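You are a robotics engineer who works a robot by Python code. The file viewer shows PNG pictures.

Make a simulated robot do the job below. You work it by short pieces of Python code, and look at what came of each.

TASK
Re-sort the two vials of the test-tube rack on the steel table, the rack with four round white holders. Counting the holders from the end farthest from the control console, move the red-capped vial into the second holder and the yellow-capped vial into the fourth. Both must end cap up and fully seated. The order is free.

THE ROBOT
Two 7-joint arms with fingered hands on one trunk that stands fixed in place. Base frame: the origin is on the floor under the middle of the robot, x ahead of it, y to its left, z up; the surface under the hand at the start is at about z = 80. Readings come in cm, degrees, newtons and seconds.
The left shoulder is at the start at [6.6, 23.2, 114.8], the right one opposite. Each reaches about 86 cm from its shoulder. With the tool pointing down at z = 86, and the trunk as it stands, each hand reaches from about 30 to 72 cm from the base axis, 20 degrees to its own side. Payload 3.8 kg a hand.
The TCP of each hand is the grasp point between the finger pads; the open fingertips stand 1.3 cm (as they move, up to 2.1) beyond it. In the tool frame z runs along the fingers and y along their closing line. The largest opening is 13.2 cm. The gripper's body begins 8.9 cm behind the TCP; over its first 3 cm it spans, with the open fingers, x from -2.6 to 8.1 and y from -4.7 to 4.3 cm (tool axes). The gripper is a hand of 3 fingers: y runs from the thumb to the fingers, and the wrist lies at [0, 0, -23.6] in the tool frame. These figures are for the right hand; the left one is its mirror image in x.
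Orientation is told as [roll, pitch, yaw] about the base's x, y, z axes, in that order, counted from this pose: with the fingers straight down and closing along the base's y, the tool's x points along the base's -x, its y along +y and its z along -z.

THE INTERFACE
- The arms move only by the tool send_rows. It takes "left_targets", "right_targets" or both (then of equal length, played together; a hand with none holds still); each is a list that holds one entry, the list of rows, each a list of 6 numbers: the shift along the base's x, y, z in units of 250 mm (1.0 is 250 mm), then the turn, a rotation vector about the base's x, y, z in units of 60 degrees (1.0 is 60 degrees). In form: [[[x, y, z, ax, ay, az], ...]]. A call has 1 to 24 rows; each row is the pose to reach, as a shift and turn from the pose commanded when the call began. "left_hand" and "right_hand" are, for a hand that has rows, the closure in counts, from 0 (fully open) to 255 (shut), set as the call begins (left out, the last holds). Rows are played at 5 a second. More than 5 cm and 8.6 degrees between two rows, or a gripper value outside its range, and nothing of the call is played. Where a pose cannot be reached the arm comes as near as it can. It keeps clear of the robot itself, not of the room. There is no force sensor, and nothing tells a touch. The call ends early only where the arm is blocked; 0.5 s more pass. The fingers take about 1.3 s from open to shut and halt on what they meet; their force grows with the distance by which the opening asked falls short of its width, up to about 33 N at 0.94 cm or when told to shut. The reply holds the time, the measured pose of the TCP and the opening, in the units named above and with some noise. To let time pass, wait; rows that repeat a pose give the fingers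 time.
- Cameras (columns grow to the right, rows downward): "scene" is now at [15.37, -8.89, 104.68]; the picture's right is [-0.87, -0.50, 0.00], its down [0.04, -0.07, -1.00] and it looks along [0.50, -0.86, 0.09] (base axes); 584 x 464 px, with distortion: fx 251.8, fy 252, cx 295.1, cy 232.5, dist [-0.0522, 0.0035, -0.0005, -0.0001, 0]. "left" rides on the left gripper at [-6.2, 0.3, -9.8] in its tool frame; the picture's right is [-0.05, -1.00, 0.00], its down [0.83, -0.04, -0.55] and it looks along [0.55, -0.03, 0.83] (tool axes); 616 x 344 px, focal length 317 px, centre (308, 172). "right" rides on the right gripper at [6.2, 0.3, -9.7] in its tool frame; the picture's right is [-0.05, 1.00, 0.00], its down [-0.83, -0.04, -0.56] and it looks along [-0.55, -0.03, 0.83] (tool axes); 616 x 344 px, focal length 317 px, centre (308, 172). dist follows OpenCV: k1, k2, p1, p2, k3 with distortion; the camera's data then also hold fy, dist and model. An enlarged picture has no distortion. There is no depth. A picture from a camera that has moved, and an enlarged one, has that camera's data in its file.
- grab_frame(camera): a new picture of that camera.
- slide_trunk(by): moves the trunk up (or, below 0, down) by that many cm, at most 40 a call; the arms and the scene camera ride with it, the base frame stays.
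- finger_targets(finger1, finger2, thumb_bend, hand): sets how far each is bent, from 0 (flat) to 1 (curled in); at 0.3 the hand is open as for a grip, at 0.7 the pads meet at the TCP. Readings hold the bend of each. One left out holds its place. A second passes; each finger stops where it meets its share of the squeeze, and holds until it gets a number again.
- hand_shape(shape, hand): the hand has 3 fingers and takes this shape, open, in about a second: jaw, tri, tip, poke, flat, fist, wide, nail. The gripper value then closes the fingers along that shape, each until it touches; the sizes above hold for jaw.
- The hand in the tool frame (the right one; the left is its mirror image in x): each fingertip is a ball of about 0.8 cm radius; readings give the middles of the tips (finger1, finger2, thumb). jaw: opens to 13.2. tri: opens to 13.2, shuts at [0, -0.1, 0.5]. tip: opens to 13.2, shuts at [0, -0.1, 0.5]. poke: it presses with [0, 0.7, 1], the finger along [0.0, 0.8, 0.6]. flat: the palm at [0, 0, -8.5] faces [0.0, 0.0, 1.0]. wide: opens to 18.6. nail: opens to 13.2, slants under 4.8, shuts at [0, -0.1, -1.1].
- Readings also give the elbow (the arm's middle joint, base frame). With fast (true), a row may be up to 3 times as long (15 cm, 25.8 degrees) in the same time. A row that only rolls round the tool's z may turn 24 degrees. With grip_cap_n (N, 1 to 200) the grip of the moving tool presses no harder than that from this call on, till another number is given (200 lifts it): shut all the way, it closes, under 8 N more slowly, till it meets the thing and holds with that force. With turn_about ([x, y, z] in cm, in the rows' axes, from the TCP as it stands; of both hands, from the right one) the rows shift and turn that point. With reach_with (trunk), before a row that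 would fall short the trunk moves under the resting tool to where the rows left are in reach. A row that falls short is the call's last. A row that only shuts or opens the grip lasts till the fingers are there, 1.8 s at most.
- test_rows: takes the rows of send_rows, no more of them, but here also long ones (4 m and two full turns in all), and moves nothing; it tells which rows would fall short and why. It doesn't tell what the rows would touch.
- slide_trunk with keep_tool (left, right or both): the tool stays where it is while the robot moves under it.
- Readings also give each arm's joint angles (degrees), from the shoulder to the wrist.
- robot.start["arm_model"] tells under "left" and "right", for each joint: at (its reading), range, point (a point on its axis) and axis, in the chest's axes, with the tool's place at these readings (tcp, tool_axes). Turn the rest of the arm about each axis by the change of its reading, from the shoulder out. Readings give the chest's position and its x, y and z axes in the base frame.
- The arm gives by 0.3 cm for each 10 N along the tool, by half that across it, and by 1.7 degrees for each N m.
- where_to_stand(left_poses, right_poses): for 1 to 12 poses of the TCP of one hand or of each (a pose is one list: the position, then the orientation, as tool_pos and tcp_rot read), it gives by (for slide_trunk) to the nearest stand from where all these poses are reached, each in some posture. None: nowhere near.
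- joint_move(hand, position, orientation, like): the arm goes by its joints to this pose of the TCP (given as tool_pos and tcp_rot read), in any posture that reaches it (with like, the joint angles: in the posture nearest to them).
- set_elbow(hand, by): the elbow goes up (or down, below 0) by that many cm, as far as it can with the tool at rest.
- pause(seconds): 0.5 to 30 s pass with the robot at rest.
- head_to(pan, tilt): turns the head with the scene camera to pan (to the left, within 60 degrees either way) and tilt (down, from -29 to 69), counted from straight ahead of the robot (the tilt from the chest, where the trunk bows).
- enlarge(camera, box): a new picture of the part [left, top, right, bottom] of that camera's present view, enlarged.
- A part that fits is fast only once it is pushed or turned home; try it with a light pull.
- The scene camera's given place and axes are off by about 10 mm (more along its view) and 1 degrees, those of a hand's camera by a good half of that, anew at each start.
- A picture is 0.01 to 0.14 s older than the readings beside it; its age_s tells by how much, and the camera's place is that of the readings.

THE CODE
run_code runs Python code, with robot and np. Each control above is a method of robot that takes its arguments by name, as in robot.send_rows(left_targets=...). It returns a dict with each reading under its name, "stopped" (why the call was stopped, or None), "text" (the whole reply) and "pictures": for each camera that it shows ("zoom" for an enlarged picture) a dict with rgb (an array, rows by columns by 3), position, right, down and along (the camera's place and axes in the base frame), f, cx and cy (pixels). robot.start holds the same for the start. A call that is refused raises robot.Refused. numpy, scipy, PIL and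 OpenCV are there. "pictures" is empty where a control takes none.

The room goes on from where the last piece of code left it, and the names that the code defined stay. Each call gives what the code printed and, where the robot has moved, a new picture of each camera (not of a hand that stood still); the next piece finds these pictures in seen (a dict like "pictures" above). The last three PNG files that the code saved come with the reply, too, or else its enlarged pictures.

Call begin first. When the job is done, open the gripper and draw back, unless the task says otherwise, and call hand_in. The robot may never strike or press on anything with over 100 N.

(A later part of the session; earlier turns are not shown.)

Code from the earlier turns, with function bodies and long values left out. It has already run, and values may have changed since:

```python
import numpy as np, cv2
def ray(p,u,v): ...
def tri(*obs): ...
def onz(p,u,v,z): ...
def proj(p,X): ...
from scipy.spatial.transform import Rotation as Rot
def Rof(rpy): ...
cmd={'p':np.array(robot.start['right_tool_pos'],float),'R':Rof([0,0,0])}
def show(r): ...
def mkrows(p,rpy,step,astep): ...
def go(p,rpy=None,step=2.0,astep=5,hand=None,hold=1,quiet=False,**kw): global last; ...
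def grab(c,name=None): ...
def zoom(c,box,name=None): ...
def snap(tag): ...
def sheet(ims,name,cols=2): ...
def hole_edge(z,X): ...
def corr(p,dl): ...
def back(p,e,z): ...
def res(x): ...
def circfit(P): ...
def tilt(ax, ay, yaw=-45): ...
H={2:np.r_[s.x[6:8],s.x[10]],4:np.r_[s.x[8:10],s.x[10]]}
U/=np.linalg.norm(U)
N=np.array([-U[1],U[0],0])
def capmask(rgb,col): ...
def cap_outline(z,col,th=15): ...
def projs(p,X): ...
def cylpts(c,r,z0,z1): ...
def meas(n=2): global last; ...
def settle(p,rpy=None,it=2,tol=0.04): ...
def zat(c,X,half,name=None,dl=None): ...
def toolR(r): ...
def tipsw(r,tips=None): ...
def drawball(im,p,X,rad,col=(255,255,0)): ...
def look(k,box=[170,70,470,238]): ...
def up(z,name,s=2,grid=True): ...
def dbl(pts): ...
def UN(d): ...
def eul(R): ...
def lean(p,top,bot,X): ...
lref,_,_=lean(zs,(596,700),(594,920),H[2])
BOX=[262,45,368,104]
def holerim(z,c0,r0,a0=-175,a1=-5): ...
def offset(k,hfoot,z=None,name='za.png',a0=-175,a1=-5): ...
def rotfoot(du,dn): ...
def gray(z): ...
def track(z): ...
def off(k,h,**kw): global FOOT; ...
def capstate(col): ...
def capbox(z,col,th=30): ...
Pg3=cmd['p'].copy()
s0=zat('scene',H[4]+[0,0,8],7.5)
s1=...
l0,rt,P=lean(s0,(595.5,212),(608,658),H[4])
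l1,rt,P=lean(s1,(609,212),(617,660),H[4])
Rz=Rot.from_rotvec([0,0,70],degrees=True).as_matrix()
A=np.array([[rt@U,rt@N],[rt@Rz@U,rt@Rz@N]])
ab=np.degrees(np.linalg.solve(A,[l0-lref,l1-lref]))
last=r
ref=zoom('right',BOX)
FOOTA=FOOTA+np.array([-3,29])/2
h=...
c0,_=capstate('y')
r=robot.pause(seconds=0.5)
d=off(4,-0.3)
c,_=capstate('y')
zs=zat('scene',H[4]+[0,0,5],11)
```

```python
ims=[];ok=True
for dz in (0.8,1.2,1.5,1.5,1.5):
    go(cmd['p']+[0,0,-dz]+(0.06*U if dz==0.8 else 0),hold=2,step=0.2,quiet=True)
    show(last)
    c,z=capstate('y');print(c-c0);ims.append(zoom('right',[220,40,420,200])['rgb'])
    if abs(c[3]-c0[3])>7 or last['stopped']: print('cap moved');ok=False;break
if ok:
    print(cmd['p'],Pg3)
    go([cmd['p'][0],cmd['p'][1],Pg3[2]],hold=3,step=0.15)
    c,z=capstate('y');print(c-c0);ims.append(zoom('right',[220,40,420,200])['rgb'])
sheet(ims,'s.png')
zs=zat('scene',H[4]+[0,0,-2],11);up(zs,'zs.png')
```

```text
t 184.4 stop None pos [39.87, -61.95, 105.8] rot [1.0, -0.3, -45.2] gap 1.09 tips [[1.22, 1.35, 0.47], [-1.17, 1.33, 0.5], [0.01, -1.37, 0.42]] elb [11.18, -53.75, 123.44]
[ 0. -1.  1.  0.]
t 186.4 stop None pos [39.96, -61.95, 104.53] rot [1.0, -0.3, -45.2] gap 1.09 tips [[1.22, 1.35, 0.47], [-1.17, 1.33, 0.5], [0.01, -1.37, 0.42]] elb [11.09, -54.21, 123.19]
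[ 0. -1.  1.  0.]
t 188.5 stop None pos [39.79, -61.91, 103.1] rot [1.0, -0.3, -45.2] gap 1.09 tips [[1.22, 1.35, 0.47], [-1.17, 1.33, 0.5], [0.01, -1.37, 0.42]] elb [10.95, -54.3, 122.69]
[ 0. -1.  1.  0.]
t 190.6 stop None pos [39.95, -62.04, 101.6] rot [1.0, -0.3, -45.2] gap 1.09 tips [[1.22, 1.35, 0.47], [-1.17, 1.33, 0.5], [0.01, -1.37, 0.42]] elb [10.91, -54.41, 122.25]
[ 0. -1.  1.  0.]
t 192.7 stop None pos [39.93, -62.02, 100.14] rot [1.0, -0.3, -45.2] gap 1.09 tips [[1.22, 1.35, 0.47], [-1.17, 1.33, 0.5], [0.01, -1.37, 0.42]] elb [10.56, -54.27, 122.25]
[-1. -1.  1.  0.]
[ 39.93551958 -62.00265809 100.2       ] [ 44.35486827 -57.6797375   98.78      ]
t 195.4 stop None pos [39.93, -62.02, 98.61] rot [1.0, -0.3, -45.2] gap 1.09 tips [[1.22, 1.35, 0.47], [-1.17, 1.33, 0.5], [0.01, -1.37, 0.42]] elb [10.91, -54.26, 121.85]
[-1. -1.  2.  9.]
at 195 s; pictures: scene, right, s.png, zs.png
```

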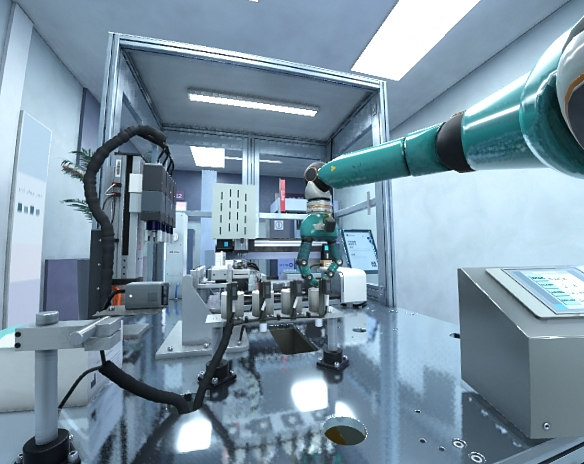

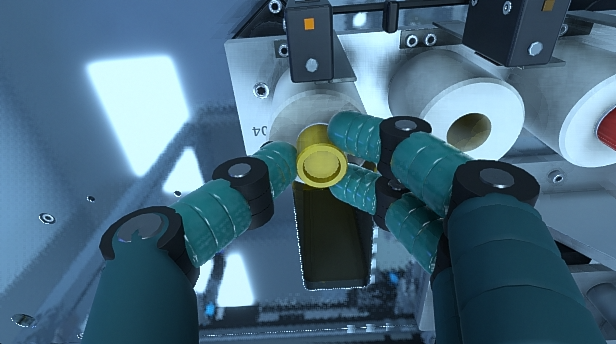

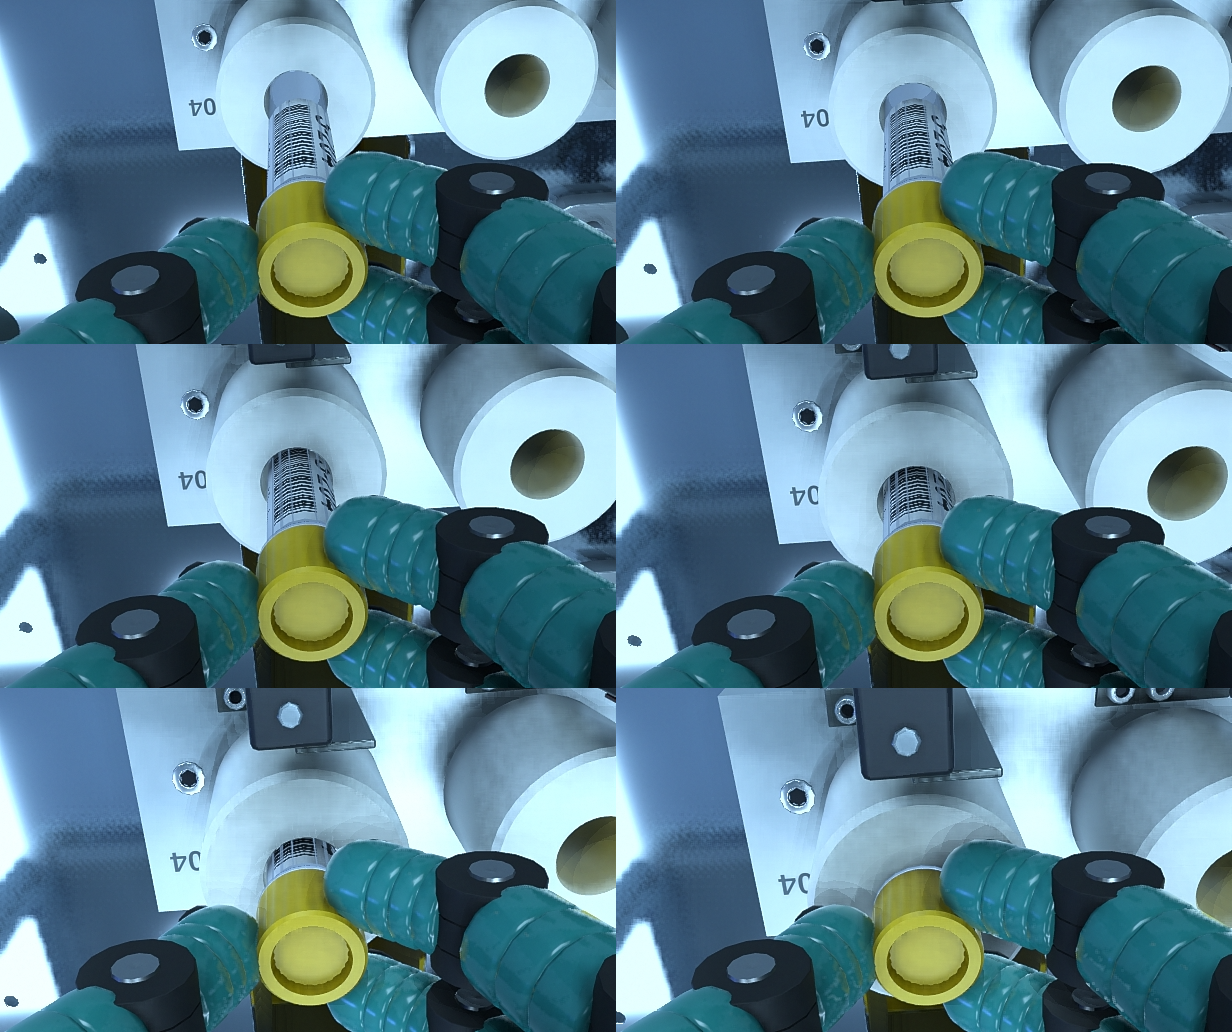

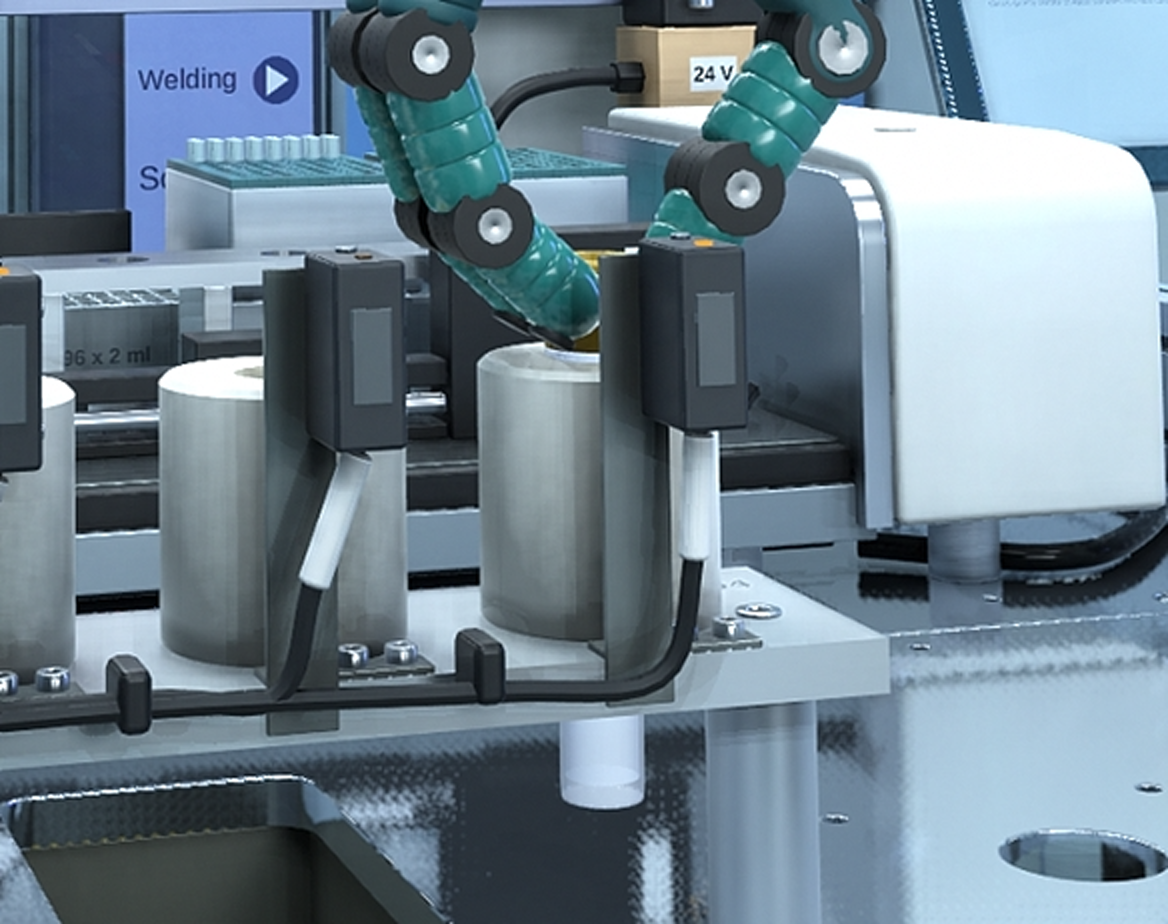

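```python
go(cmd['p'],hand=215,hold=3)
go(cmd['p'],hand=185,hold=3)
go(cmd['p']+[0,0,5],step=0.5)
go([45,-55.5,109],[0,0,-45],step=1.5)
go(cmd['p'],hand=0,hold=6,grip_cap_n=200)
robot.pause(seconds=1)
zs=zoom('scene',[215,265,345,345]);up(zs,'zs.png')
zr=zoom('right',[160,10,520,150]);up(zr,'zr.png')
```

```text
t 197.0 stop None pos [39.93, -62.02, 98.62] rot [1.0, -0.3, -45.2] gap 1.93 tips [[1.11, 1.88, 0.55], [-1.19, 1.79, 0.52], [0.0, -1.93, 0.37]] elb [10.91, -54.26, 121.85]
t 198.4 stop None pos [39.93, -62.02, 98.62] rot [1.0, -0.3, -45.2] gap 3.47 tips [[1.17, 2.72, 0.53], [-1.25, 2.6, 0.48], [0.0, -2.71, 0.39]] elb [10.91, -54.26, 121.85]
t 200.7 stop None pos [39.86, -61.91, 103.69] rot [1.1, -0.3, -45.3] gap 3.47 tips [[1.17, 2.72, 0.53], [-1.25, 2.6, 0.48], [0.0, -2.71, 0.39]] elb [11.08, -54.2, 122.95]
t 202.6 stop None pos [44.98, -55.41, 108.81] rot [0.0, 0.0, -45.2] gap 3.47 tips [[1.17, 2.72, 0.53], [-1.25, 2.6, 0.48], [0.0, -2.71, 0.39]] elb [15.81, -49.43, 128.81]
t 205.2 stop None pos [44.98, -55.41, 108.82] rot [0.0, 0.0, -45.2] gap 13.04 tips [[1.26, 7.38, 0.49], [-1.13, 7.38, 0.47], [0.01, -7.48, 0.36]] elb [15.81, -49.43, 128.81]
at 206 s; pictures: scene, right, zs.png, zr.png
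```

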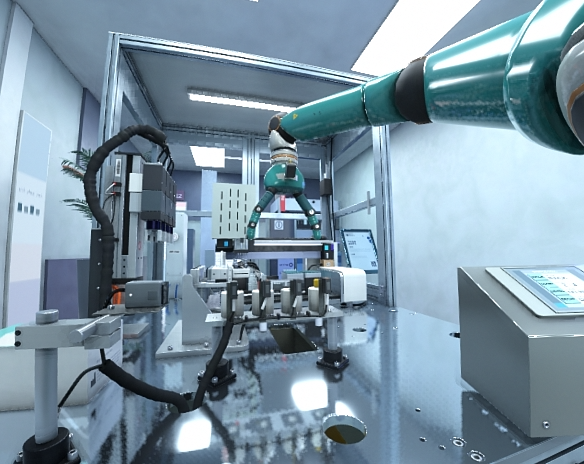

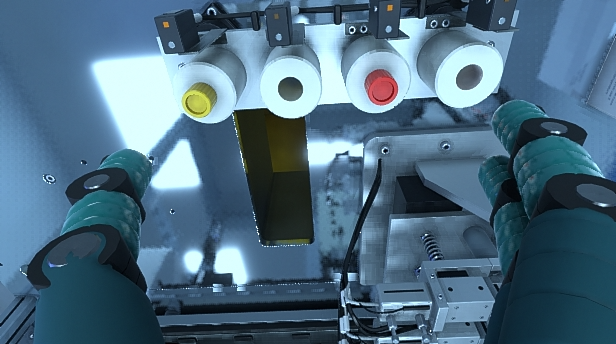

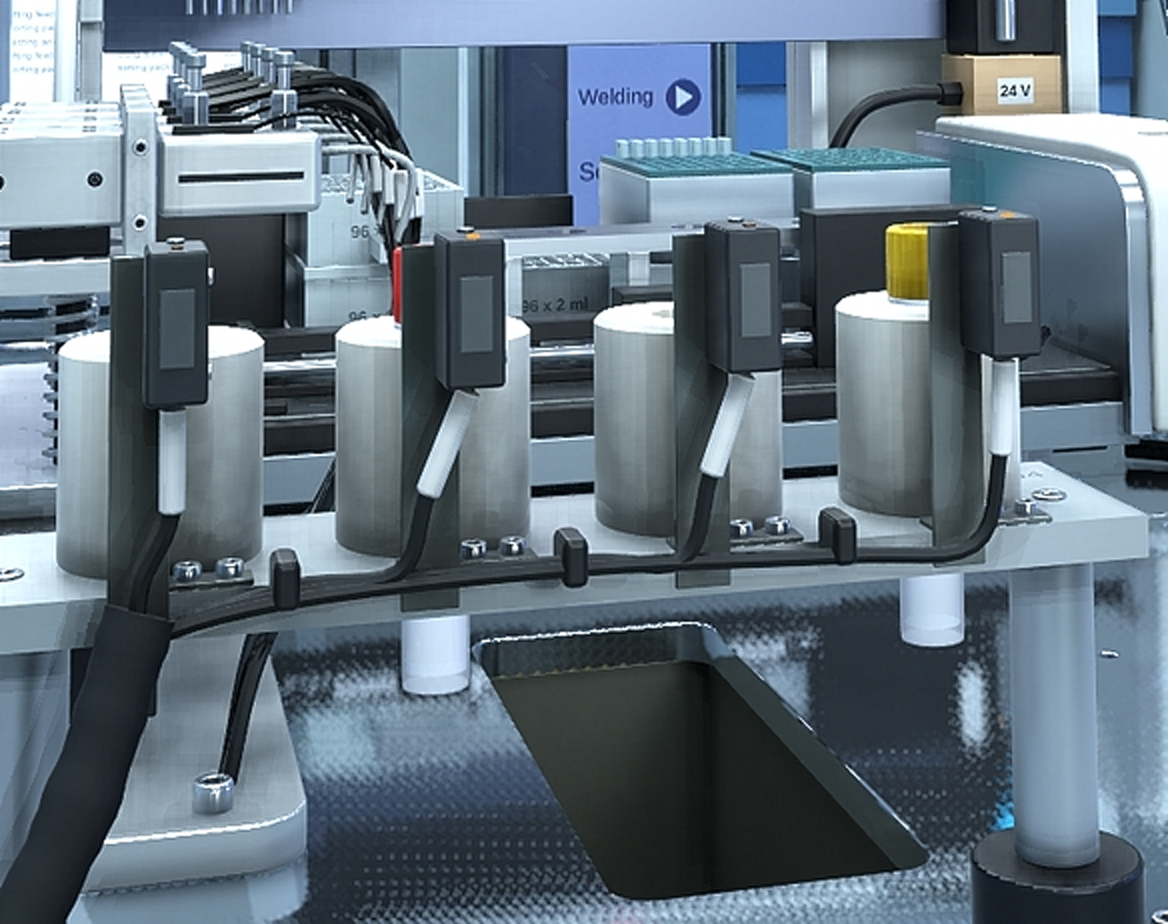

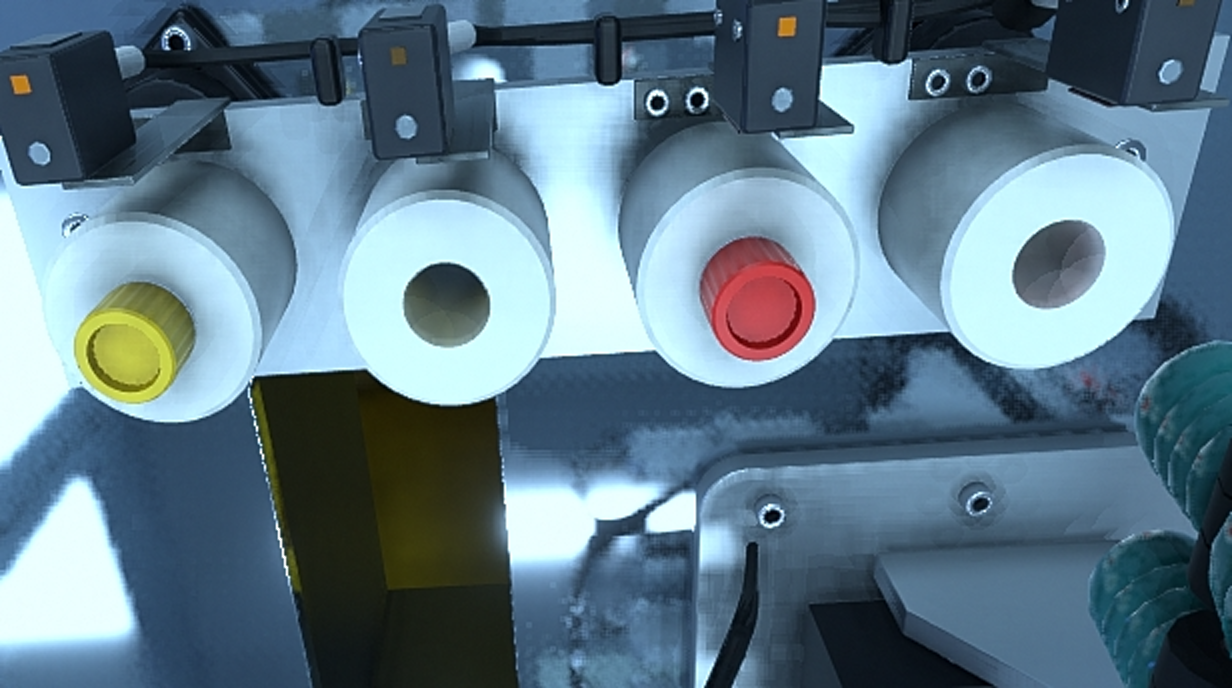

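```python
go([45,-54,116],step=1.5)
go([36.85,-44.02,119.6],[0,0,0],step=1.5)
robot.pause(seconds=1)
zc=zoom('scene',[470,250,584,340]);up(zc,'zc.png',1.5)
zs=zoom('scene',[215,265,345,345]);up(zs,'zs.png',1.5)
```

```text
t 207.7 stop None pos [45.05, -53.73, 116.0] rot [0.1, 0.0, -45.2] gap 13.04 tips [[1.26, 7.38, 0.49], [-1.13, 7.38, 0.47], [0.01, -7.48, 0.36]] elb [16.98, -47.14, 130.94]
t 210.1 stop None pos [36.71, -43.82, 119.49] rot [0.0, -0.1, 0.0] gap 13.04 tips [[1.26, 7.38, 0.49], [-1.13, 7.38, 0.47], [0.01, -7.48, 0.36]] elb [11.37, -50.98, 128.87]
at 211 s; pictures: scene, right, zc.png, zs.png
```

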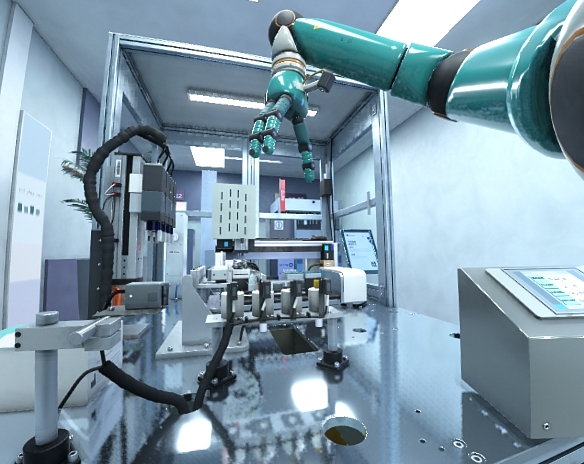

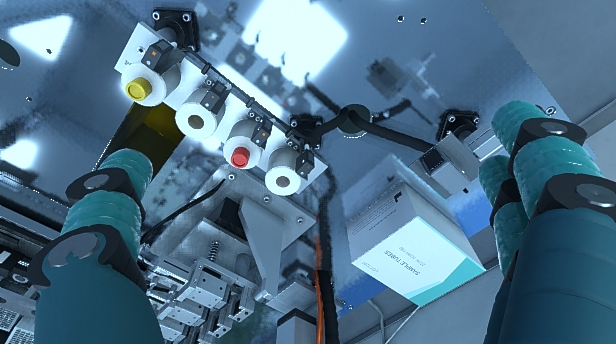

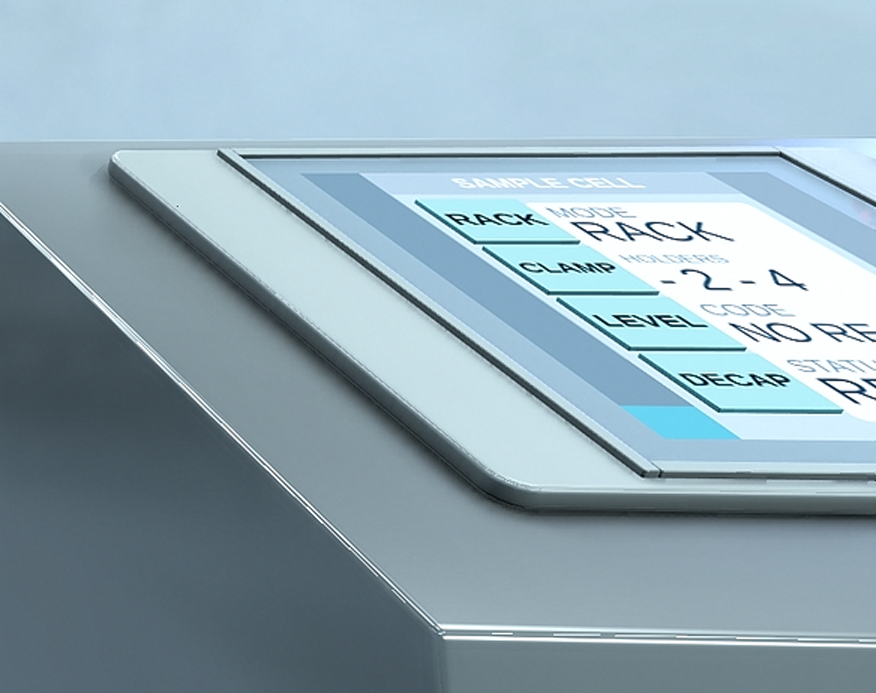

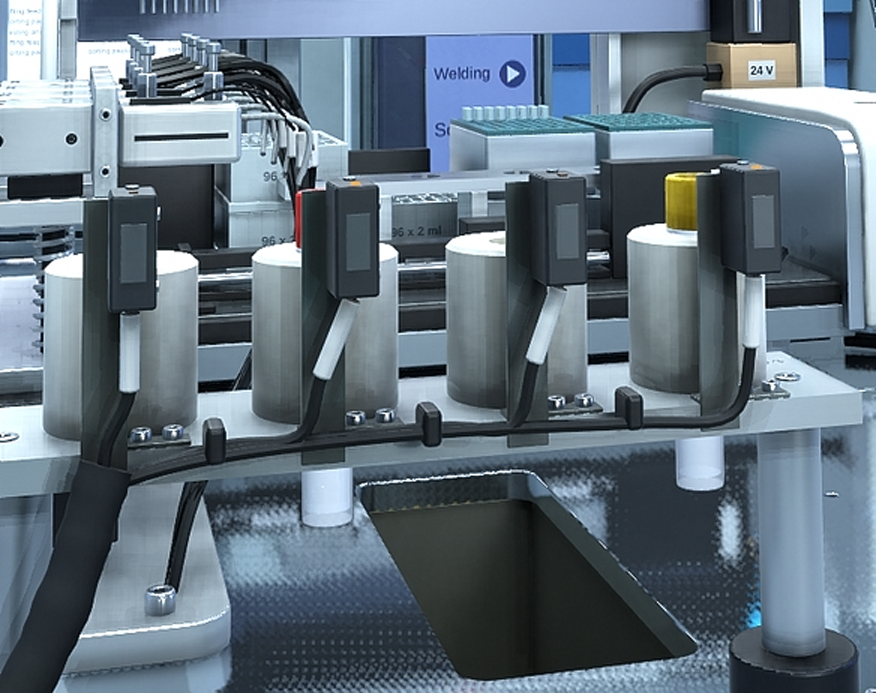

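Request:
hand_in()

```text
Handed in.
```

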